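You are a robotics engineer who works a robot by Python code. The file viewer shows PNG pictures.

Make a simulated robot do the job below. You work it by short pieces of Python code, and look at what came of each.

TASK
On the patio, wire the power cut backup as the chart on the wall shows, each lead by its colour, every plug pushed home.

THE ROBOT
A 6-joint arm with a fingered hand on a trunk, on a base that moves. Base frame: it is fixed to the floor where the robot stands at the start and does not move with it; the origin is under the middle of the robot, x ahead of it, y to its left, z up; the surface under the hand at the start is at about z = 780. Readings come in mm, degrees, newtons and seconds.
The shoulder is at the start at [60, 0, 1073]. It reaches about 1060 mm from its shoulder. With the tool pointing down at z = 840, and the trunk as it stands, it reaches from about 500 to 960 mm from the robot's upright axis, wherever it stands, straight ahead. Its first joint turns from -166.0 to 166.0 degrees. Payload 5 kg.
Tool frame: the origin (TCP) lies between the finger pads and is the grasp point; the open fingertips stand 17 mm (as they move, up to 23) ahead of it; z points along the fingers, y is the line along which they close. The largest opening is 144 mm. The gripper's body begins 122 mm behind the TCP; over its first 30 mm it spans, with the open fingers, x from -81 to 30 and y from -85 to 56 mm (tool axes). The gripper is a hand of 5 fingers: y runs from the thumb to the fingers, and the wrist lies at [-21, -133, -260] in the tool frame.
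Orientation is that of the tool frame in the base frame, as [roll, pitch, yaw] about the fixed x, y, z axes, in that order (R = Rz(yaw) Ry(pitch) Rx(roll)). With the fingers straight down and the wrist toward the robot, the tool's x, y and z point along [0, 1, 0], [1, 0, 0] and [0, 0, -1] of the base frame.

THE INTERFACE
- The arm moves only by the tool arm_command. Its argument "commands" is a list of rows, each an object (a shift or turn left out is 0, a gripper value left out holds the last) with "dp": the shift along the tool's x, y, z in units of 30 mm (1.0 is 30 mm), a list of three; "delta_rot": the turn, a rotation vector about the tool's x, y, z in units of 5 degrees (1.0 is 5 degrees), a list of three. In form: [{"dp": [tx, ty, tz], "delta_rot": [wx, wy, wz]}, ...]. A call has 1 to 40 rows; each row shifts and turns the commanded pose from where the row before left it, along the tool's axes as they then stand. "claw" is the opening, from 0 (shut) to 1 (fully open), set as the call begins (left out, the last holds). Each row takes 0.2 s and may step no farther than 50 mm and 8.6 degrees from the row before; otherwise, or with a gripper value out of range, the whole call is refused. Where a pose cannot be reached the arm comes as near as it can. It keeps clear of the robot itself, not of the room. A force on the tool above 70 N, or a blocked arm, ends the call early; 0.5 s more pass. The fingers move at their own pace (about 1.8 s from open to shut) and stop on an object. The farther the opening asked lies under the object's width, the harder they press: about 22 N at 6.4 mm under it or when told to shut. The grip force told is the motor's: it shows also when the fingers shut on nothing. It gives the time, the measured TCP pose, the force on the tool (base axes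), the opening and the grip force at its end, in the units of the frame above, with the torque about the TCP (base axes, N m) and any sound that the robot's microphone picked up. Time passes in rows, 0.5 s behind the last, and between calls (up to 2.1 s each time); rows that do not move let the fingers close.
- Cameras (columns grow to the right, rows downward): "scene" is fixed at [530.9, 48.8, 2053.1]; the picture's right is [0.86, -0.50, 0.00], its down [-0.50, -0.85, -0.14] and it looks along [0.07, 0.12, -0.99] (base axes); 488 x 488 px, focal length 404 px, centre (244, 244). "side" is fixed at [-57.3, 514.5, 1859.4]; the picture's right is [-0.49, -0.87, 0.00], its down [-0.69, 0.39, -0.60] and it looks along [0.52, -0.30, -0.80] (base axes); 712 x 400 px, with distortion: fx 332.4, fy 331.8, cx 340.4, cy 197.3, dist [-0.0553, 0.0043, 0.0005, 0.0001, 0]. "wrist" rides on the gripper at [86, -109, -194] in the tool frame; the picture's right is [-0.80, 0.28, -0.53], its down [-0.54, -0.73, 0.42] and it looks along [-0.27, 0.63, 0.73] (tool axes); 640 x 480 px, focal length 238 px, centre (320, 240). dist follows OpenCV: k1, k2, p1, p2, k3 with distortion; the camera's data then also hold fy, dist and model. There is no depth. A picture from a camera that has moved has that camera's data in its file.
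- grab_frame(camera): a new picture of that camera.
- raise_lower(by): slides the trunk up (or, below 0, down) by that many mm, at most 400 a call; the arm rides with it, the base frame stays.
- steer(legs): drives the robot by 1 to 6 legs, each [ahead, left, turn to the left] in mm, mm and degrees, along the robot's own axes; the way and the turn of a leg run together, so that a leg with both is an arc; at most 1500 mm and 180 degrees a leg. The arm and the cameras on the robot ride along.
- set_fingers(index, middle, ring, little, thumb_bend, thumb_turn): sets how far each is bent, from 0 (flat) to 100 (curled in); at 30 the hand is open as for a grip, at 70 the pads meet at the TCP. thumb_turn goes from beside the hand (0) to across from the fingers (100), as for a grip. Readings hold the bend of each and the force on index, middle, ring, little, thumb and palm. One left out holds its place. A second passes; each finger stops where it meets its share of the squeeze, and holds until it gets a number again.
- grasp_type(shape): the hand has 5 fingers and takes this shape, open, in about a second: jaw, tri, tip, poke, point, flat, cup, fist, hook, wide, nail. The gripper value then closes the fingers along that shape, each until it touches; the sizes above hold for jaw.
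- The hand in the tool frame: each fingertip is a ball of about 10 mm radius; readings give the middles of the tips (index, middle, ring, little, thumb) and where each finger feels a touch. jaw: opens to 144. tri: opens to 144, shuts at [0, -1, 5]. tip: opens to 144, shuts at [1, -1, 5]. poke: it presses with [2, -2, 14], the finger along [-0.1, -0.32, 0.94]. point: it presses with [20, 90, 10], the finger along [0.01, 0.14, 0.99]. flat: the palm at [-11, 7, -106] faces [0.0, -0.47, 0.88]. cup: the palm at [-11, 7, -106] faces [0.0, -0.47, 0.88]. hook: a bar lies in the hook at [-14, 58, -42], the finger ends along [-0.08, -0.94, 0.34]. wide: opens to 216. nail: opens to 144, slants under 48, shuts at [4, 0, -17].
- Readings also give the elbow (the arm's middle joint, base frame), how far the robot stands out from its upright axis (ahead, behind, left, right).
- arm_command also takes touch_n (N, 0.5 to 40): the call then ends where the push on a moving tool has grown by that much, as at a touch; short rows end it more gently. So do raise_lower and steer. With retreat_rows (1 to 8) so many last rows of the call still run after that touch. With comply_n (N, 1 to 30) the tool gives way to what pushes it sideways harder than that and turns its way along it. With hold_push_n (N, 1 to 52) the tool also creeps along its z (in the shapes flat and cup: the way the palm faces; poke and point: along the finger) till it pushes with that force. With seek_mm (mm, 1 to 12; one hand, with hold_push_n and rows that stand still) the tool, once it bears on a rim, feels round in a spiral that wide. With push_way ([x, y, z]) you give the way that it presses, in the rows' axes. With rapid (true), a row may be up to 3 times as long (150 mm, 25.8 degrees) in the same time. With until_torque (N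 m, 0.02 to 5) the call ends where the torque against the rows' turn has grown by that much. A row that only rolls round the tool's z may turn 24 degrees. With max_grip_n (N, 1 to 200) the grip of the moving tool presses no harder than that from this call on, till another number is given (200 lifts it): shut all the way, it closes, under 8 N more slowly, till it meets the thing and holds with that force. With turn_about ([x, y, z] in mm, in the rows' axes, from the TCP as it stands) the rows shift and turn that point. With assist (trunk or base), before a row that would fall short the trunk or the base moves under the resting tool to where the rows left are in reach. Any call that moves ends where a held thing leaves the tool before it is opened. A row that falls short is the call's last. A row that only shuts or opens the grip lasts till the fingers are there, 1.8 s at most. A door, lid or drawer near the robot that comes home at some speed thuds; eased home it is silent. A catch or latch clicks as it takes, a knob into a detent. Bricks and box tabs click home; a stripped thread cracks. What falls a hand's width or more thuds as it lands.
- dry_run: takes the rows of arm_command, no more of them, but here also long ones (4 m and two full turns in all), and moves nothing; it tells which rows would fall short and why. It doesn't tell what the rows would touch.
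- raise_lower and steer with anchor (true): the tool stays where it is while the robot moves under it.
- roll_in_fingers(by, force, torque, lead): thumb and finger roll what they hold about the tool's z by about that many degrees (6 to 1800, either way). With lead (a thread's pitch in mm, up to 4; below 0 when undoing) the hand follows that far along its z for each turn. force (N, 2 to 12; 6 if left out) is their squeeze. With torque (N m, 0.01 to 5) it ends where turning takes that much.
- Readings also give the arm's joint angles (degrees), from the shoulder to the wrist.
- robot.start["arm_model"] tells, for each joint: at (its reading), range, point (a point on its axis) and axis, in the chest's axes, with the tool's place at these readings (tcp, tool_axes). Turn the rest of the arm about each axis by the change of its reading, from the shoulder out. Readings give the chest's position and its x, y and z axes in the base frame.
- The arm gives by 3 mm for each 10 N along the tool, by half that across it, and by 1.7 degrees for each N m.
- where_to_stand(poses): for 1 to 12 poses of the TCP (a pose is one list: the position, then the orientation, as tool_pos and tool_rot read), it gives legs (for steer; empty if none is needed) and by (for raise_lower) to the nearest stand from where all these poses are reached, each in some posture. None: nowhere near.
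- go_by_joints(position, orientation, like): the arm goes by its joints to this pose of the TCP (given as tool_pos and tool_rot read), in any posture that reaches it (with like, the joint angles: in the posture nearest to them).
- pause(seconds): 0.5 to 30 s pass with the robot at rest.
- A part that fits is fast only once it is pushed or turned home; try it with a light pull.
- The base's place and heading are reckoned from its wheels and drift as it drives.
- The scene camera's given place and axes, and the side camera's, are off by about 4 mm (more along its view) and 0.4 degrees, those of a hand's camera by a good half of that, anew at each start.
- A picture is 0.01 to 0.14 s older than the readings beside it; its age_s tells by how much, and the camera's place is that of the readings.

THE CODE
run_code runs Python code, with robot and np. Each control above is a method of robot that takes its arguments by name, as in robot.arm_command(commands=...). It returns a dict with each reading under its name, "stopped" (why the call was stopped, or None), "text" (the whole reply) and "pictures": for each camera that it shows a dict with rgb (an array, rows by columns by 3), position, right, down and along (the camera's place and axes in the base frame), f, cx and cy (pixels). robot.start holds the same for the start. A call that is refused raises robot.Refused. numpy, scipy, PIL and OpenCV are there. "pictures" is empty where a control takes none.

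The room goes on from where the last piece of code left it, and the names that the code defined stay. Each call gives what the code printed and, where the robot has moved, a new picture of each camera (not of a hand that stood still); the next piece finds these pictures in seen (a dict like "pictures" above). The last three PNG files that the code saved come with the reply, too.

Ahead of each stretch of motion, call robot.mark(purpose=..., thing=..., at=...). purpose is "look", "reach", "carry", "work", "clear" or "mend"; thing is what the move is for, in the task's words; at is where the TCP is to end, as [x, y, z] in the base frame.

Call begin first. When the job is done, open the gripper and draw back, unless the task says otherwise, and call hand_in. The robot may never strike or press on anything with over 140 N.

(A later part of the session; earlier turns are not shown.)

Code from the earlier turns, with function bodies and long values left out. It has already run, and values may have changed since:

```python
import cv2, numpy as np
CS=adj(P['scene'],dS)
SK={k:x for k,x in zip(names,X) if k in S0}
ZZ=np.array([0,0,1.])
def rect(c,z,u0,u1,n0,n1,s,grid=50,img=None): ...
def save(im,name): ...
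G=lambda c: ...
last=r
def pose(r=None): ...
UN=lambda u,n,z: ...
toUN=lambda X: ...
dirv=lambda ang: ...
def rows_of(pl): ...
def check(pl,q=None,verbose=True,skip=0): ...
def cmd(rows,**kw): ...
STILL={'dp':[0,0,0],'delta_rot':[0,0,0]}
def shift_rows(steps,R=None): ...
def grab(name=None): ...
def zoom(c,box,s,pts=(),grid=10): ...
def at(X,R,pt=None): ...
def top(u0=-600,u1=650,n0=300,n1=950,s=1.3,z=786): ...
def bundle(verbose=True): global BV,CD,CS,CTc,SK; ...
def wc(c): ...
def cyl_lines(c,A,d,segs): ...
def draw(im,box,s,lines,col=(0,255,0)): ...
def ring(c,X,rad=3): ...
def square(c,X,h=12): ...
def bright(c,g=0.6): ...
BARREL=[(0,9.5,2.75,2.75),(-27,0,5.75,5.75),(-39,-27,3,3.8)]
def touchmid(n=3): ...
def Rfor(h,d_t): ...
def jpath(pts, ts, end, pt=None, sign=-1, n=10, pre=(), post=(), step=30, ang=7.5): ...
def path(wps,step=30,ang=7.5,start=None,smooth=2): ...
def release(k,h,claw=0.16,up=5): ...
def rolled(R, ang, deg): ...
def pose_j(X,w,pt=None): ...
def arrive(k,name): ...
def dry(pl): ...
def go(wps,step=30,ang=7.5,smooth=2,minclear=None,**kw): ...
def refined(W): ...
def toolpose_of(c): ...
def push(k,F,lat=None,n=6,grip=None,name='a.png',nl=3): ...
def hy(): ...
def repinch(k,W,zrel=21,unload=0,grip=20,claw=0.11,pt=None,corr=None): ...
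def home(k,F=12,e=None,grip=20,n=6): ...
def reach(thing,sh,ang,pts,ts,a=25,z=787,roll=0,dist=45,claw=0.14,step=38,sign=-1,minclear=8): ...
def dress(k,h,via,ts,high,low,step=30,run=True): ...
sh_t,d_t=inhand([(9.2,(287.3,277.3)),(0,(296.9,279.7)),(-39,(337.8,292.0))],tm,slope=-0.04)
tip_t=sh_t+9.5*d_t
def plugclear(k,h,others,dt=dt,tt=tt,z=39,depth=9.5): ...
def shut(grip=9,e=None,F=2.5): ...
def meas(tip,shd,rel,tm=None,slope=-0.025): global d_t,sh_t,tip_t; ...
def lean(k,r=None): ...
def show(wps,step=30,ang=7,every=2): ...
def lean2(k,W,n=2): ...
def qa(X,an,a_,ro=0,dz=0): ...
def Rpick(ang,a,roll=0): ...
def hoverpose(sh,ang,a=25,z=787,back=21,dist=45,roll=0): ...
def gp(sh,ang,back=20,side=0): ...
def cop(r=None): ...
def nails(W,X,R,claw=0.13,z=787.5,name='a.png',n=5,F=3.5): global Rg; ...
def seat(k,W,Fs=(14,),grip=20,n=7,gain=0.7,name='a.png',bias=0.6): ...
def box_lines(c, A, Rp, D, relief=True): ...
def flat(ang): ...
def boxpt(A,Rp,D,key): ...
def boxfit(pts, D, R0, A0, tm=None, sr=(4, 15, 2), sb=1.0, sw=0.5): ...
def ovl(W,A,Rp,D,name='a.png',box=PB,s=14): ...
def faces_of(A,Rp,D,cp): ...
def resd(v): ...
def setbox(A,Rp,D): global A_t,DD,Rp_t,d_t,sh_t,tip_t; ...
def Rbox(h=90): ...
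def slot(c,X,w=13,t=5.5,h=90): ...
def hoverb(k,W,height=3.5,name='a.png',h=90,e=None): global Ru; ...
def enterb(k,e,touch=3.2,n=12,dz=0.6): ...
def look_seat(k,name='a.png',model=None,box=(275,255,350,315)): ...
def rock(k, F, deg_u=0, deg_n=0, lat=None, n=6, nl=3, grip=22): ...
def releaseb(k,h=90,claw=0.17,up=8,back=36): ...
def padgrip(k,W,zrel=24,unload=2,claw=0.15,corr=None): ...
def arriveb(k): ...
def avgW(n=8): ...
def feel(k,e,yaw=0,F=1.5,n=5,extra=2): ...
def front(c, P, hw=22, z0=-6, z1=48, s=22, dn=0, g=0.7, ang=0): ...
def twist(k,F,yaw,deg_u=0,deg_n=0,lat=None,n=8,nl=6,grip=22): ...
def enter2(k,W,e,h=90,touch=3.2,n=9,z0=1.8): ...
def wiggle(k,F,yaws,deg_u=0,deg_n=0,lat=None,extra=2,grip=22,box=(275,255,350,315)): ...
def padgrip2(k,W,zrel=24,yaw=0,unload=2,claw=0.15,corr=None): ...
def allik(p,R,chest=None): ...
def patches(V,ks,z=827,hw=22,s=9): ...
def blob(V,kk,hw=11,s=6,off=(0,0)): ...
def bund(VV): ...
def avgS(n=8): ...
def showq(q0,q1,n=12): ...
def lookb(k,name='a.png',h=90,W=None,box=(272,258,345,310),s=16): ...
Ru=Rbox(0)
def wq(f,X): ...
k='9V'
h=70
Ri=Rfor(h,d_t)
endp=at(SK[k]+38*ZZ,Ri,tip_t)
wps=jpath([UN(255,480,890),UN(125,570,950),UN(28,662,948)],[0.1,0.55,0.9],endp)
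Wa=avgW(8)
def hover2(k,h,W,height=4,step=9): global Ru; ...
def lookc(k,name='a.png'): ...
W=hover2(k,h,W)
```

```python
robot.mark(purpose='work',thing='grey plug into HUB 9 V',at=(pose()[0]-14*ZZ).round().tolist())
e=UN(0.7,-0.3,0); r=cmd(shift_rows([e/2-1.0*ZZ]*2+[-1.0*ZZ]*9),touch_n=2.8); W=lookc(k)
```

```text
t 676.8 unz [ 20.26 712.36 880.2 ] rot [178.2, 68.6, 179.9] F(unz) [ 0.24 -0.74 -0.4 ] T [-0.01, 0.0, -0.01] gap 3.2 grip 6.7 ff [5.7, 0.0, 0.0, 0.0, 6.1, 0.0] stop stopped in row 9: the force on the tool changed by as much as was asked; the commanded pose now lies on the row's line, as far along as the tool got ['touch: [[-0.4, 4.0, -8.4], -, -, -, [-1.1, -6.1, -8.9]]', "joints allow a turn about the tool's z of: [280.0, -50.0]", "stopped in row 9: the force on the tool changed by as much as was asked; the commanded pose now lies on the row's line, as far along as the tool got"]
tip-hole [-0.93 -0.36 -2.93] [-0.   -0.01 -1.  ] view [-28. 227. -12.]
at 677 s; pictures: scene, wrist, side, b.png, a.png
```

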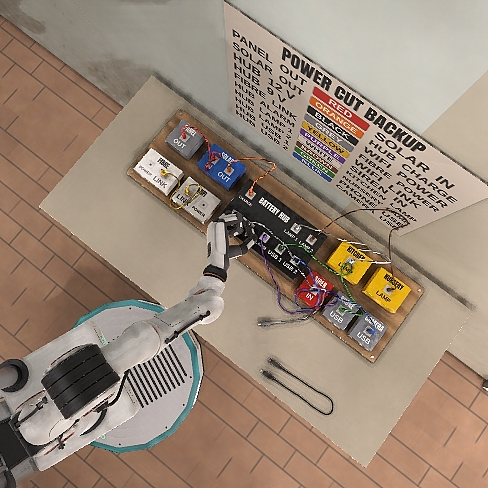

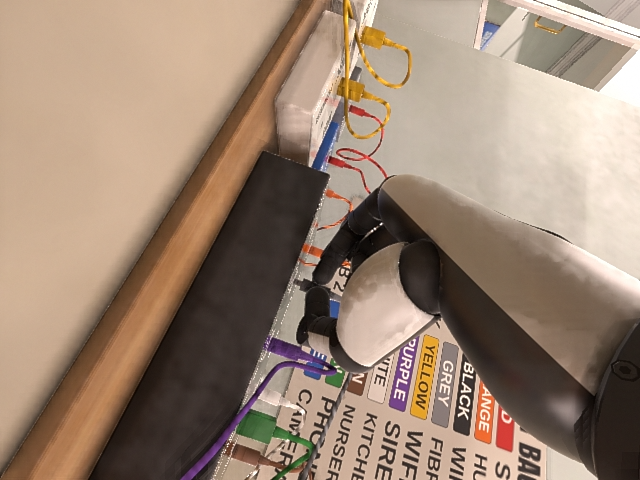

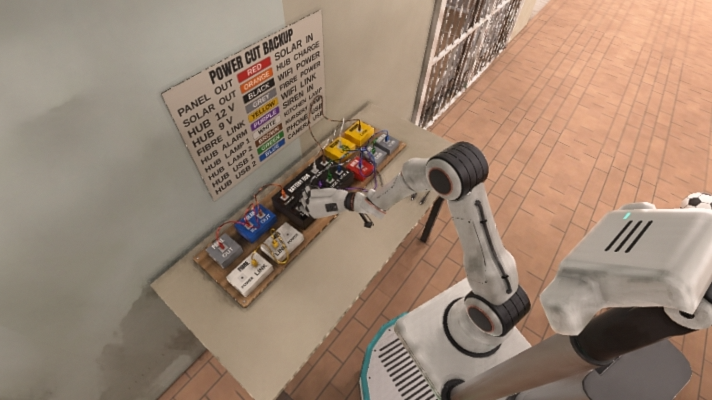

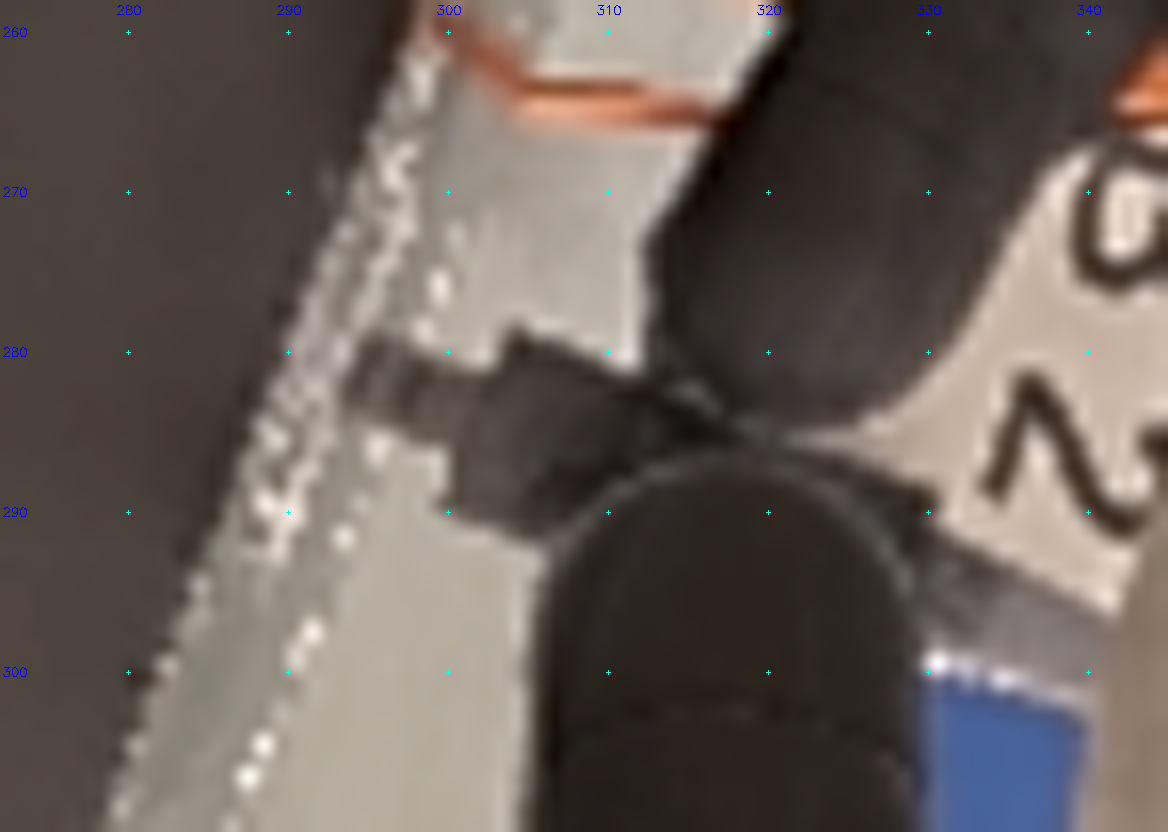

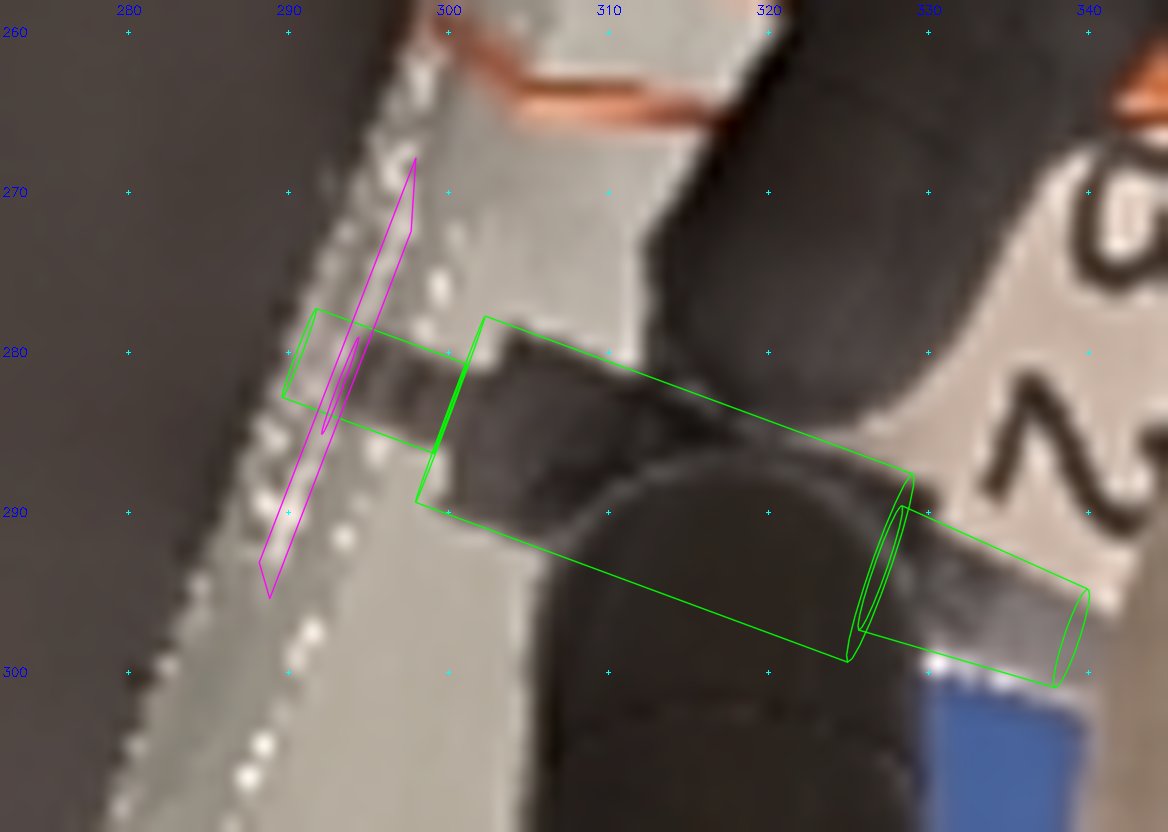

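```python
W=push(k,6,UN(0.3,0,0),n=5,nl=2,grip=15); print('lean',lean2(k,W,1),toUN(np.array(last['mean force'])))
```

```text
t 678.0 unz [ 21.67 713.2  875.3 ] rot [178.5, 68.7, -179.6] F(unz) [ 0.15 -0.71  3.8 ] T [-0.03, 0.03, 0.01] gap 3.3 grip 15.0 ff [13.4, 0.1, 0.0, 0.0, 13.6, 0.0] stop None ['mean force: [0.17, -0.27, 4.2]', 'touch: [[1.0, 3.7, -8.6], -, -, -, [-0.9, -7.1, -7.6]]', "joints allow a turn about the tool's z of: [280.0, -50.0]"]
tip [ 0.4   0.38 -7.29] F along h,y [-0.61 -0.38] mean [ 0.16 -0.28] 
lean [ 0.7   1.77 21.  ] [0.31 0.06 4.2 ]
at 678 s; pictures: scene, wrist, side, a.png
```

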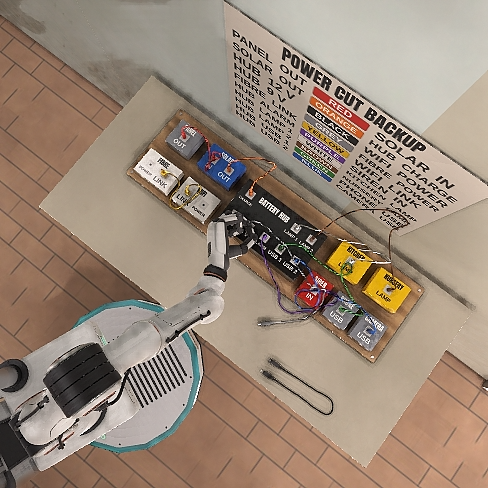

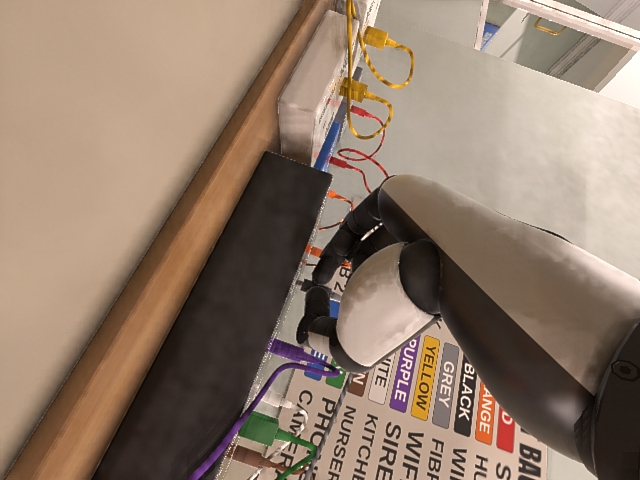

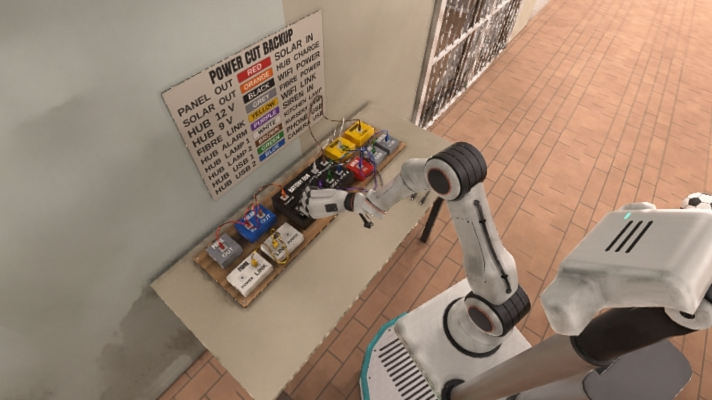

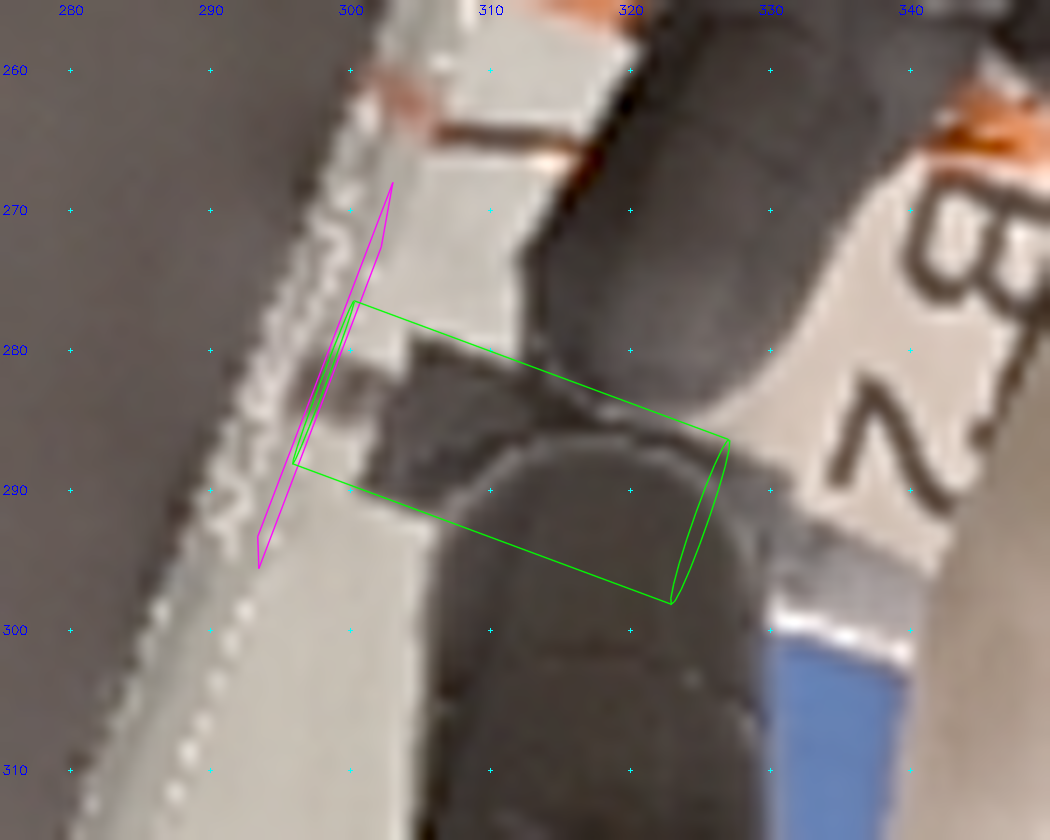

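```python
W=seat(k,W,Fs=(14,),grip=22,n=7)
```

```text
lean [ 0.36  1.77 21.48] lat [-0.19 -1.08  0.  ]
t 679.8 unz [ 20.49 711.84 868.7 ] rot [178.2, 69.1, -179.9] F(unz) [-0.41 -1.02  8.6 ] T [-0.01, 0.06, 0.01] gap 2.2 grip 22.5 ff [20.2, 0.0, 0.1, 0.0, 20.5, 0.0] stop None ['mean force: [0.01, -0.16, 8.56]', 'touch: [[2.0, 3.7, -8.4], -, -, -, [-0.9, -6.6, -7.5]]', "joints allow a turn about the tool's z of: [280.0, -50.0]", 'heard: snap']
tip [ -0.17   0.13 -13.73] F along h,y [-1.1   0.03] mean [ 0.01 -0.16] SNAP
lean [-0.06  1.33 14.31] snap True
at 680 s; pictures: scene, wrist, side, a.png
```

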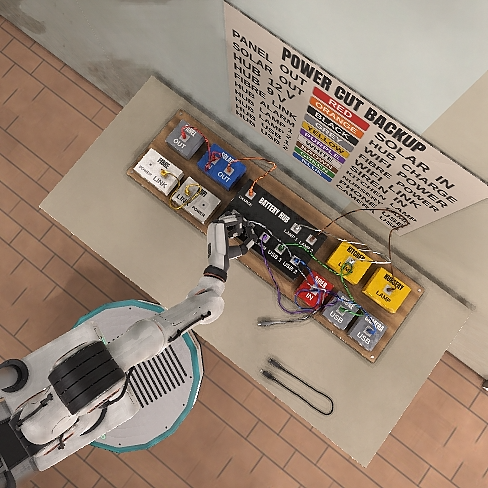

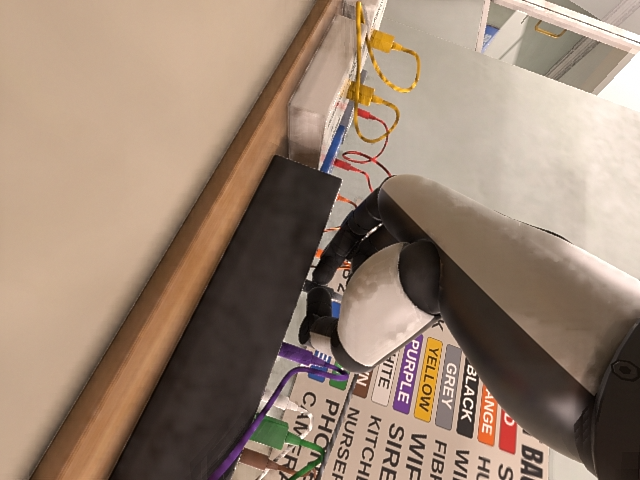

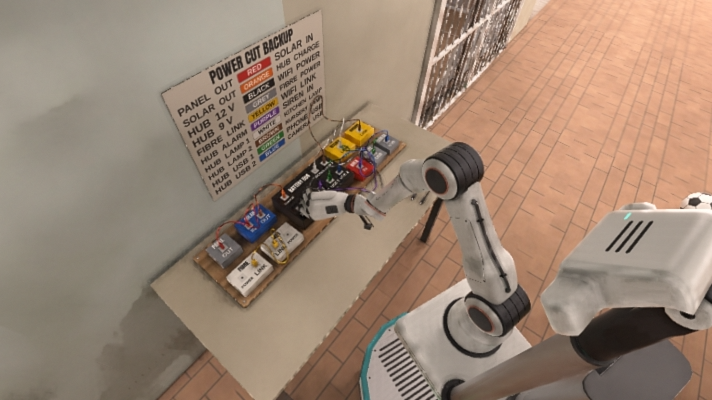

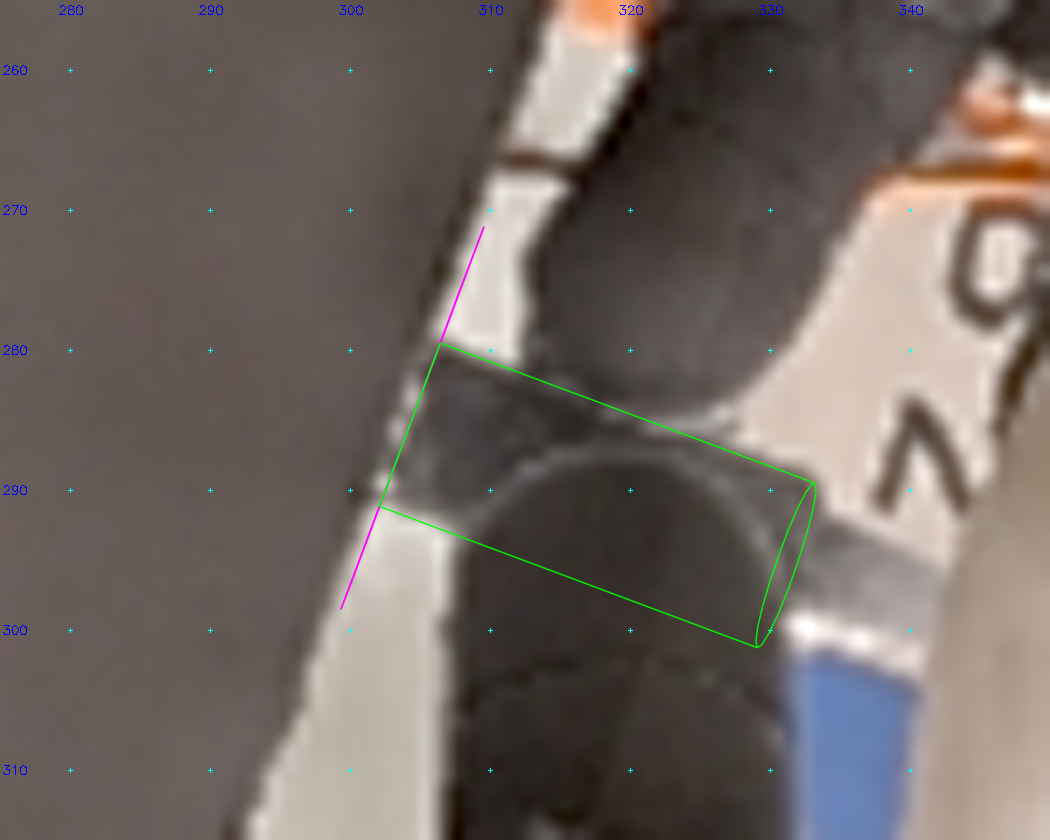

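```python
W=release(k,70,0.14,up=10)
S=avgS(); save(rect(CS,786,190,310,450,570,9,grid=10,img=S),'b.png'); save(rect(CS,830,-50,520,430,830,2.7,grid=50,img=S),'c.png')
```

```text
t 682.5 unz [  9.68 678.68 893.  ] rot [178.5, 69.0, -179.6] F(unz) [-0.76  1.06  0.4 ] T [0.02, 0.0, 0.0] gap 20.4 grip 0.1 ff [0.1, 0.1, 0.1, 0.0, 0.1, 0.0] stop None ["joints allow a turn about the tool's z of: [280.0, -50.0]"]
at 683 s; pictures: scene, wrist, side, a.png, b.png, c.png
```

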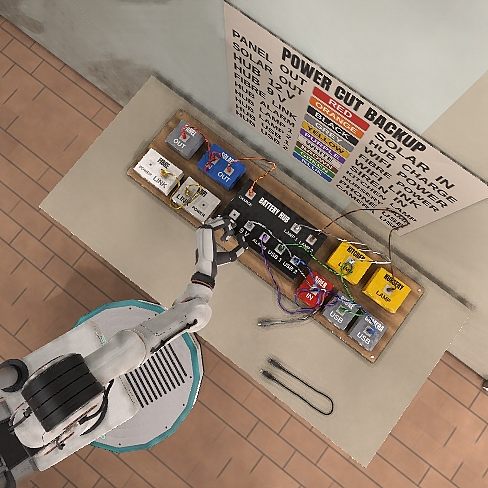

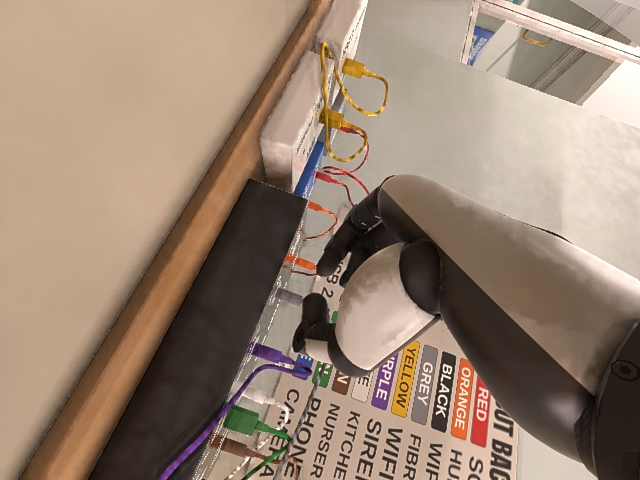

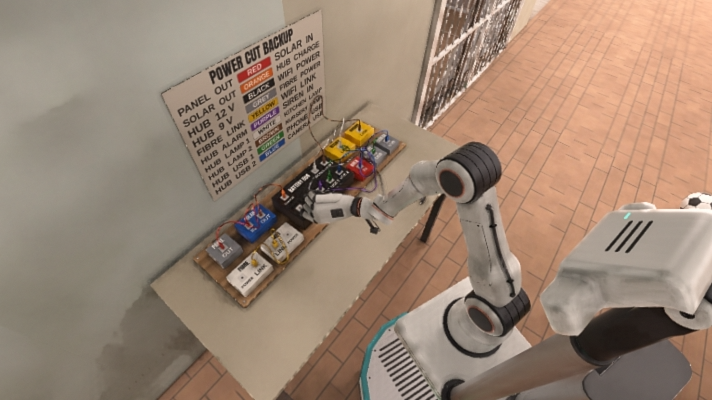

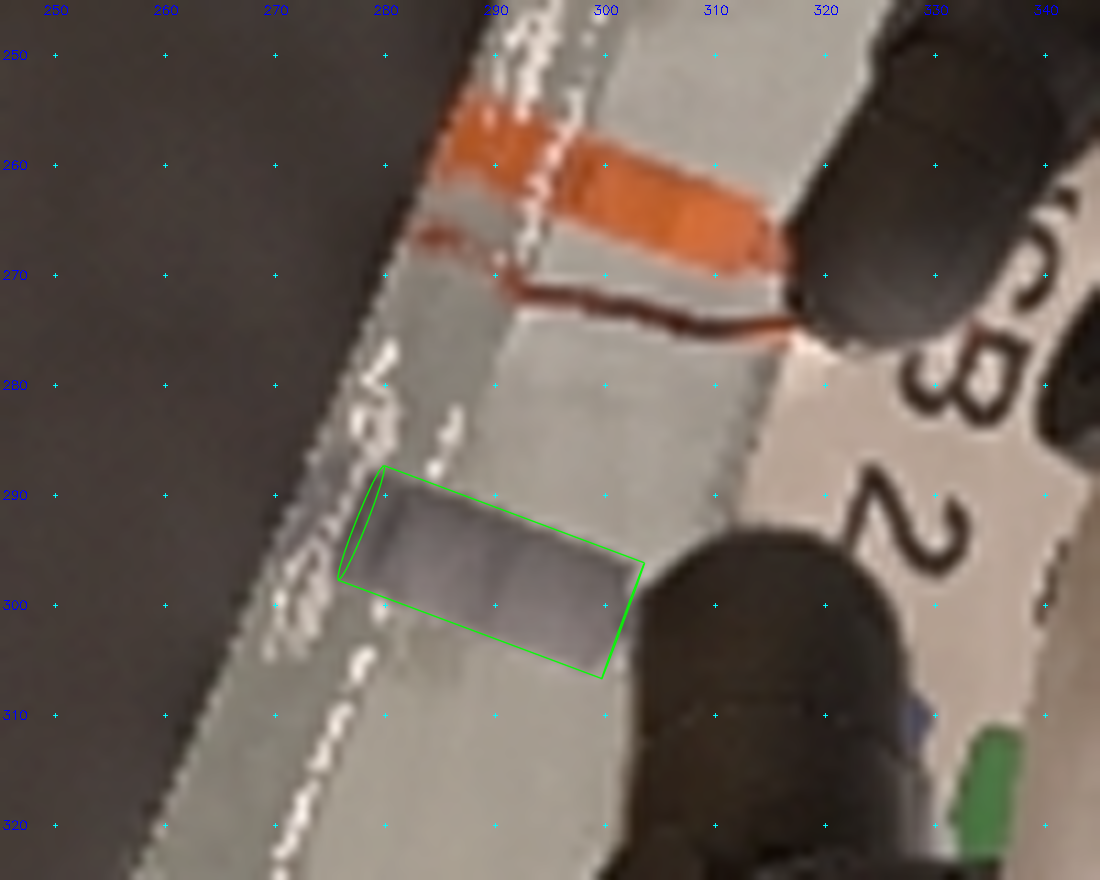

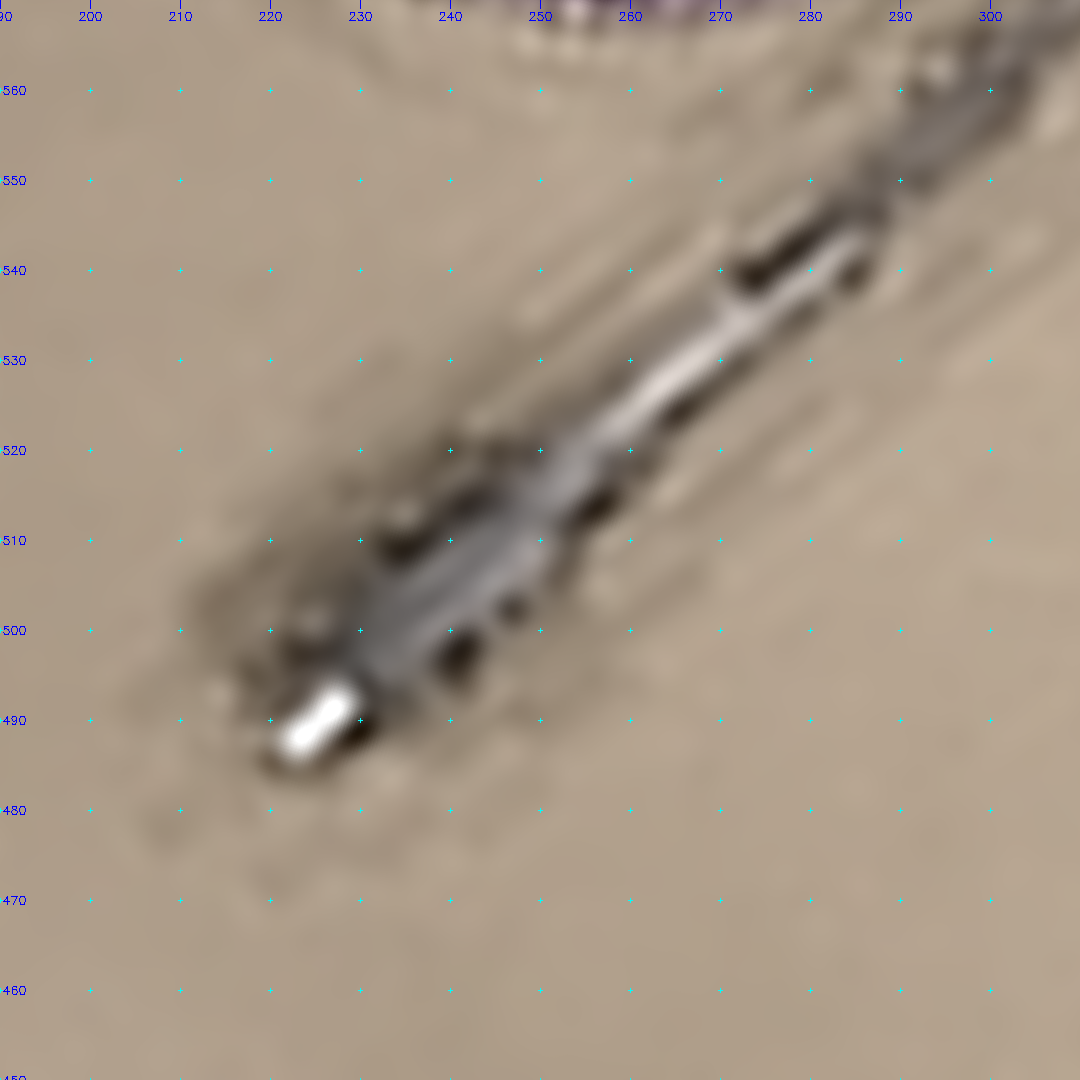

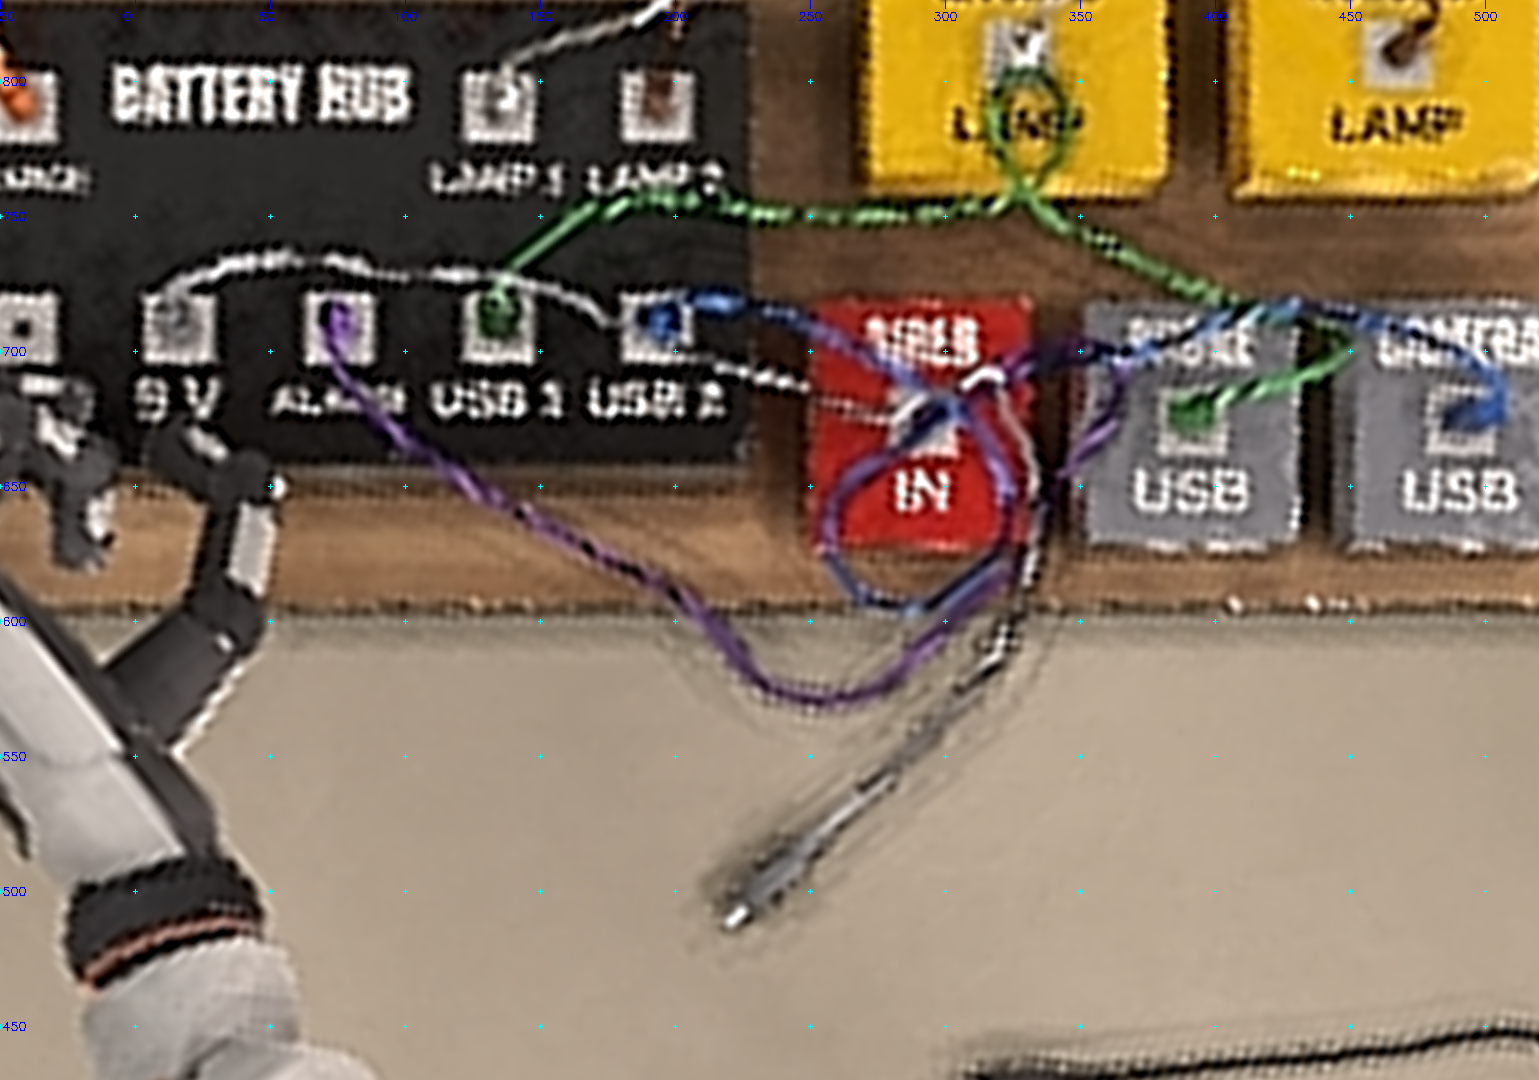

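```python
sh=(229.5,494); ang=222
end=hoverpose(sh,ang,22,786,roll=3.5,dist=45)
wps=jpath([UN(15,620,915),UN(150,520,905)],[0.15,0.6],end); show(wps,38,8,2)
W=reach('grey lead, free plug',sh,ang,[UN(15,620,915),UN(150,520,905)],[0.15,0.6],a=22,z=786,roll=3.5,claw=0.135)
Wa=avgW(6); save(zoom(Wa,(330,60,640,300),4.5,grid=0),'b.png')
sd=dict(G('side')); sd['rgb']=np.mean([G('side')['rgb'] for i in range(8)],0).astype(np.uint8); save(zoom(sd,(300,125,410,215),12,grid=0),'c.png')
```

```text
[  8. 670. 896.] plug [ 0.  0. -1.] fingers 70 -21 [ -7.  29. 127. -24. -64. -43.] (27.5, 0)
[ 12. 646. 905.] plug [-0.12 -0.04 -0.99] fingers 73 -25 [ -3.  26. 130. -30. -66. -32.] (40.3, 0)
[ 35. 605. 913.] plug [-0.35 -0.13 -0.93] fingers 80 -34 [  5.  23. 131. -43. -71. -10.] (70.0, 0)
[ 81. 571. 910.] plug [-0.56 -0.25 -0.79] fingers 89 -44 [ 15.  24. 127. -56. -76.  13.] (94.3, 0)
[127. 537. 907.] plug [-0.69 -0.37 -0.62] fingers 103 -52 [ 23.  27. 120. -69. -81.  36.] (104.1, 5)
[169. 515. 892.] plug [-0.75 -0.51 -0.42] fingers 123 -61 [ 27.  33. 109. -82. -85.  59.] (92.1, 5)
[209. 504. 865.] plug [-0.74 -0.63 -0.22] fingers 155 -68 [ 28.  42.  93. -94. -90.  81.] (71.8, 5)
[243. 494. 842.] plug [-0.73 -0.68 -0.06] fingers -165 -70 [  27.   49.   80. -105.  -94.  100.] (56.5, 12)
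[259. 490. 831.] plug [-0.73 -0.68  0.02] fingers -147 -68 [  26.   53.   73. -110.  -96.  109.] (44.6, 12)
rows 16 ik True margin 16 jump 12 |j6|min 64 clear (27.5, 0) end [  26.   53.   73. -110.  -96.  109.]
rows 16 ik True margin 16 jump 12 |j6|min 64 clear (27.5, 0) end [  26.   53.   73. -110.  -96.  109.]
t 686.1 unz [254.24 487.69 820.2 ] rot [176.2, -22.2, 154.9] F(unz) [0.35 0.08 0.  ] T [-0.01, 0.02, -0.02] gap 20.4 grip 0.0 ff [0.1, 0.0, 0.1, 0.0, 0.0, 0.1] stop None ["joints allow a turn about the tool's z of: [70.0, -50.0]"]
at 686 s; pictures: scene, wrist, side, a.png, b.png, c.png
```

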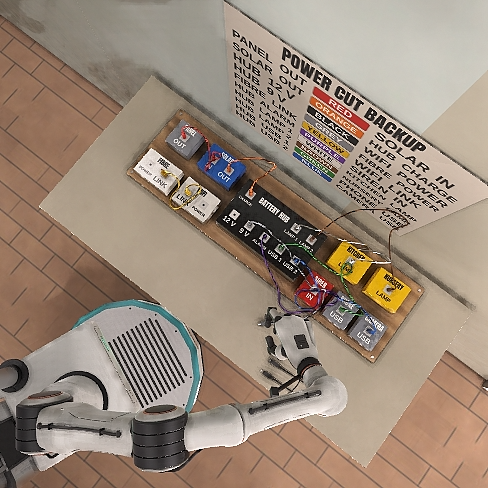

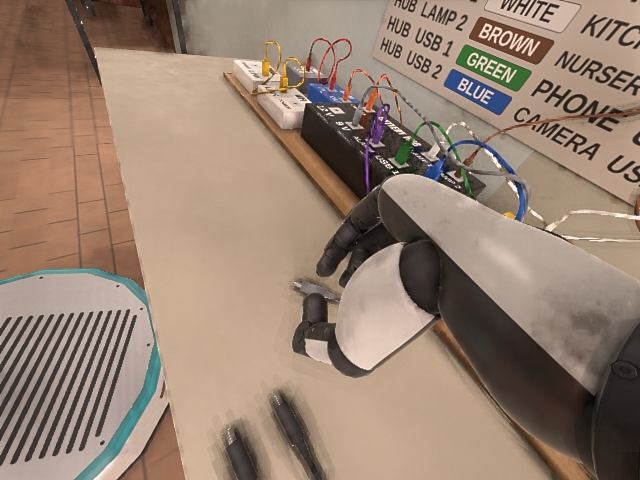

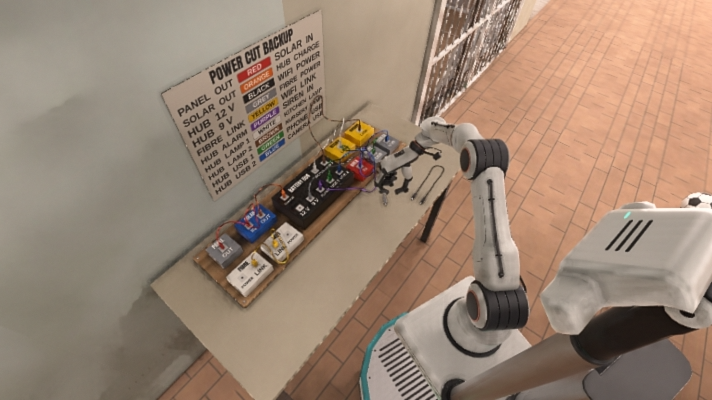

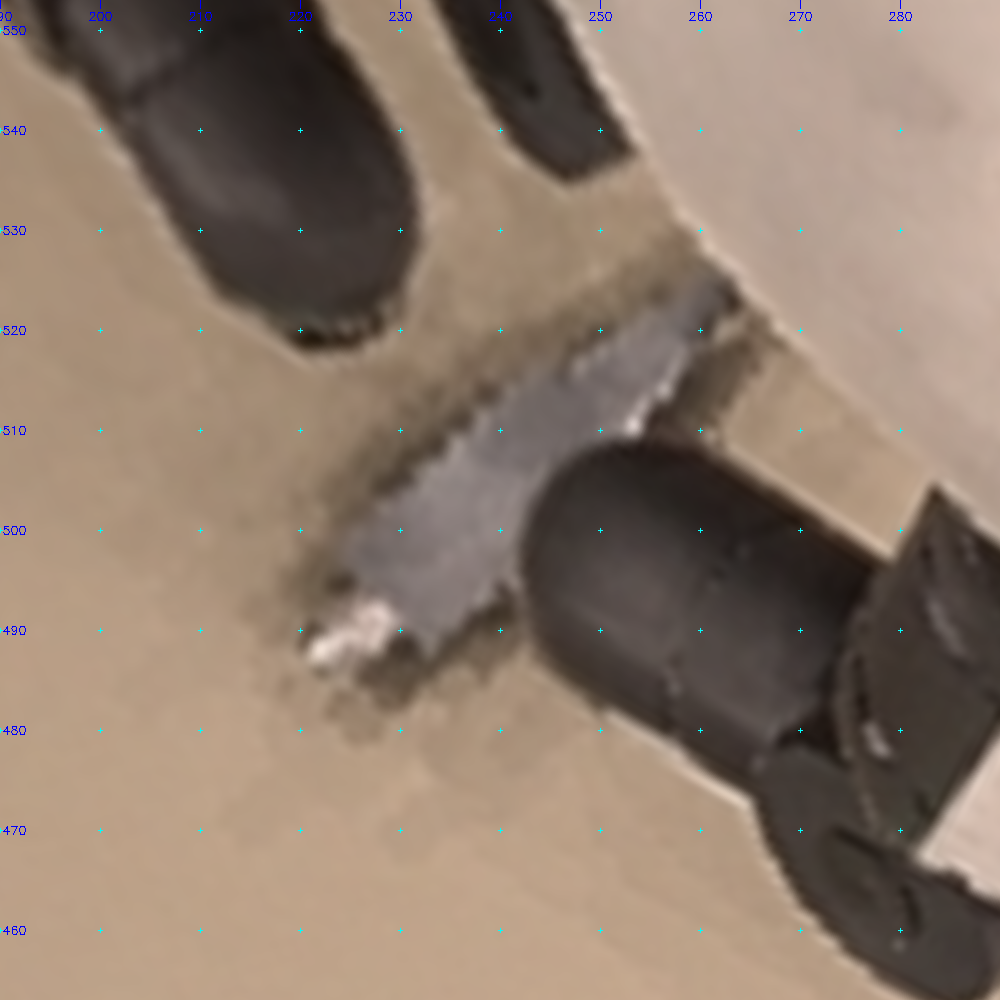

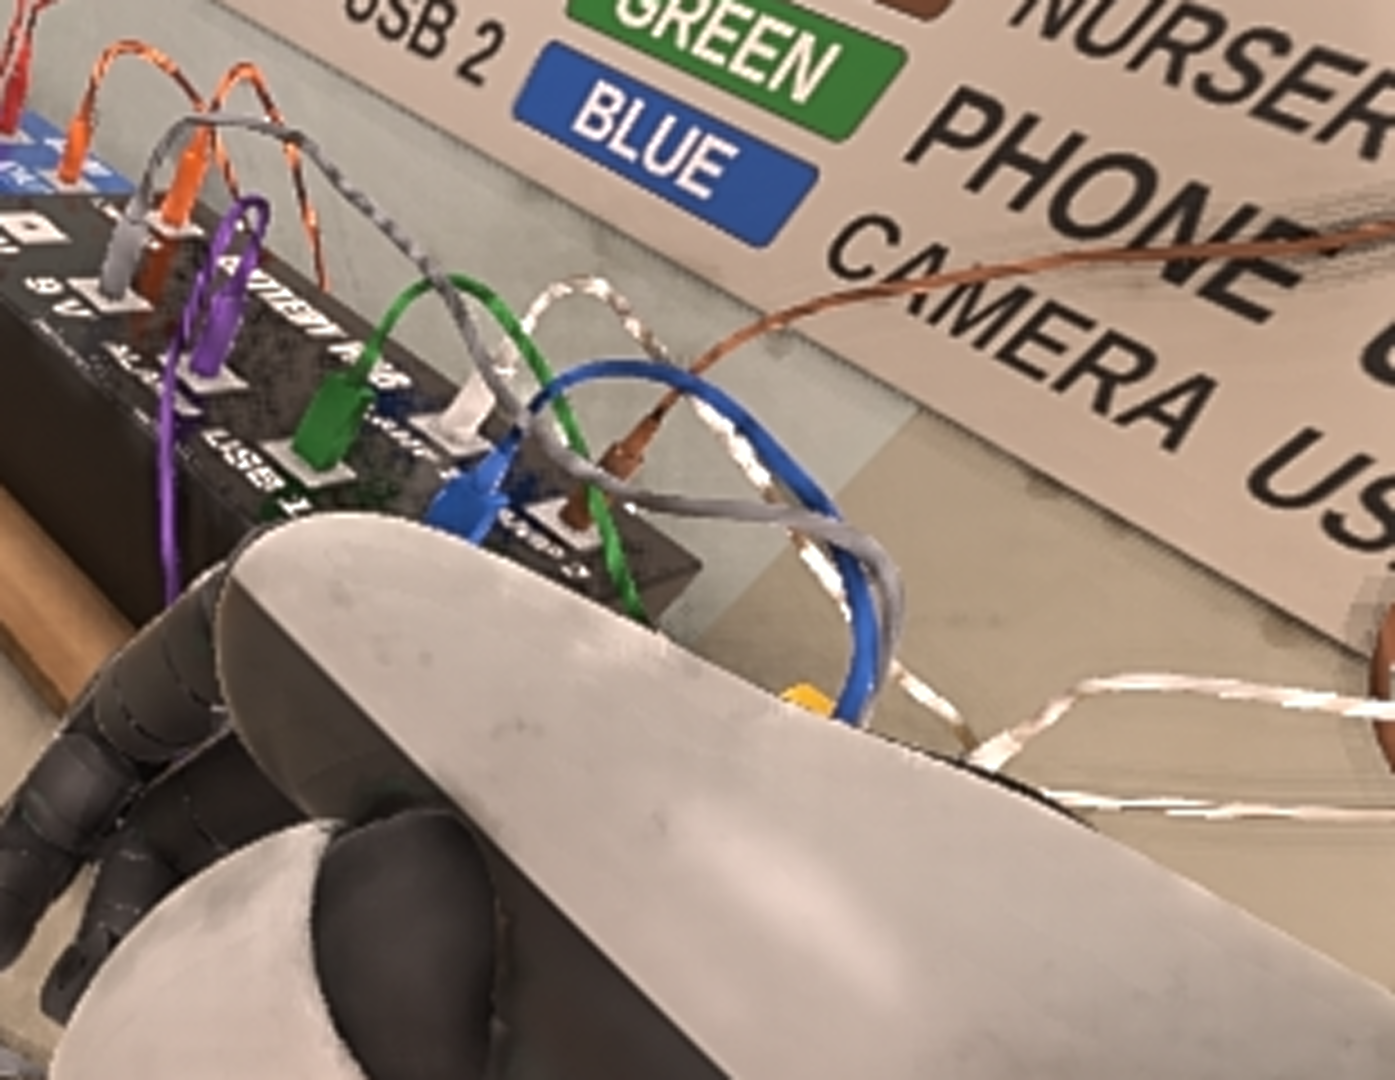

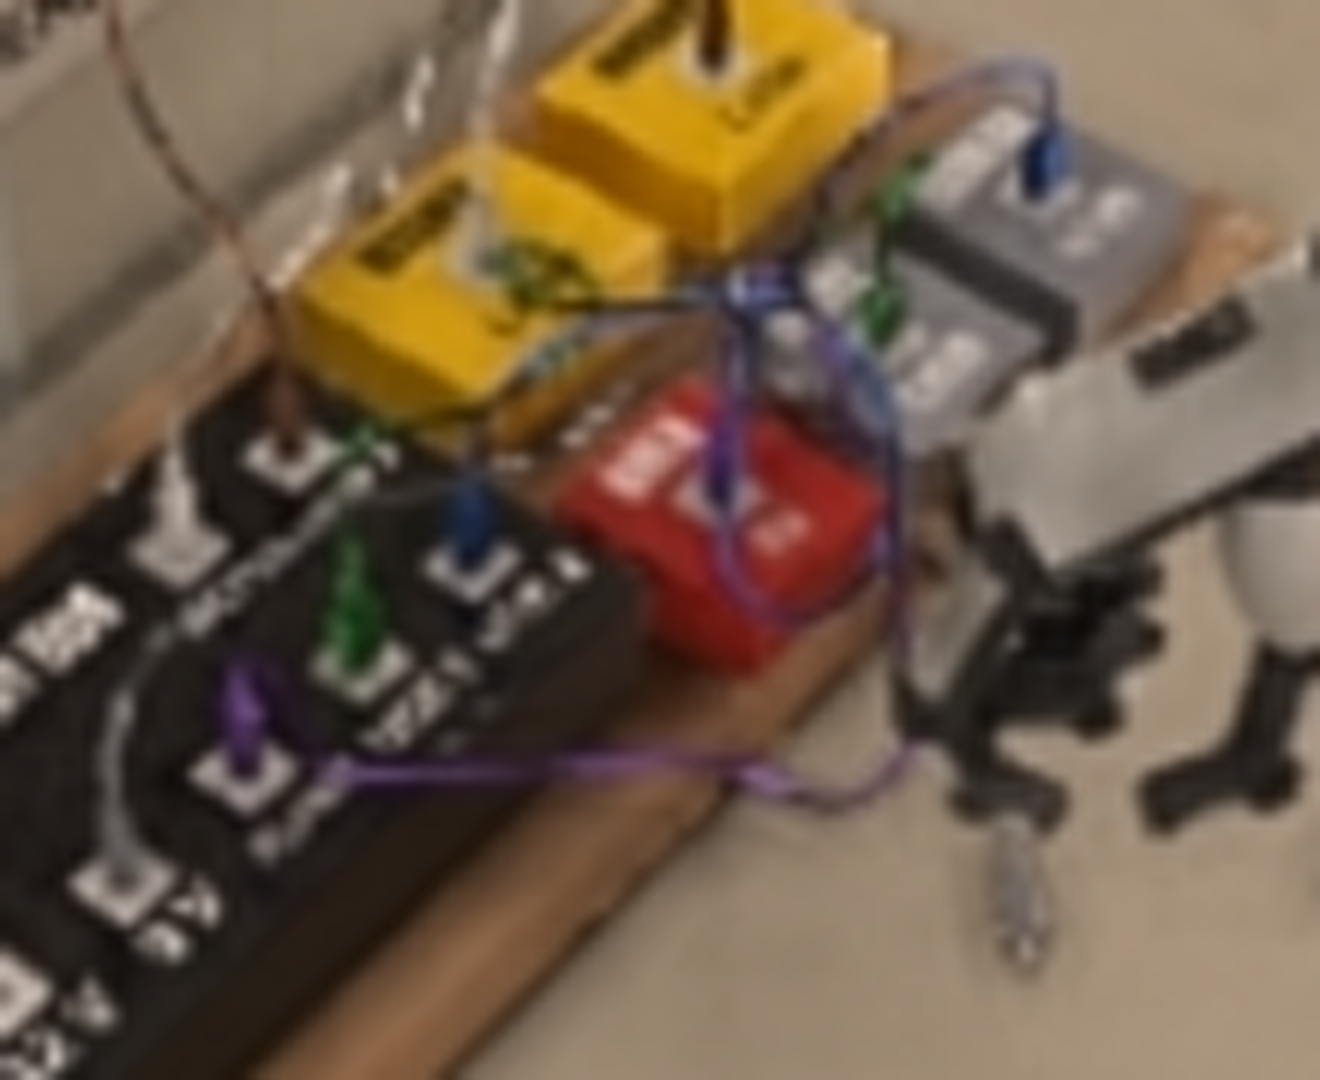

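```python
import inspect
print(pose())
```

```text
(array([547.1, -56.2, 820.2]), array([[-0.84,  0.45, -0.31],
       [ 0.39,  0.89,  0.22],
       [ 0.38,  0.06, -0.92]]))
at 686 s; pictures: none, as the robot has not moved
```

```python
W=grab(); c=wc(W)
sh=(228.4,493.0); ang=221.5
X=UN(sh[0],sh[1],786)-14*dirv(ang); a_=toUN(X)
save(rect(c,786,round(a_[0])-50,round(a_[0])+50,round(a_[1])-50,round(a_[1])+50,10,grid=10),'a.png')
save(top(),'b.png'); save(W['rgb'],'c.png')
```

```text
at 686 s; pictures: a.png, b.png, c.png
```

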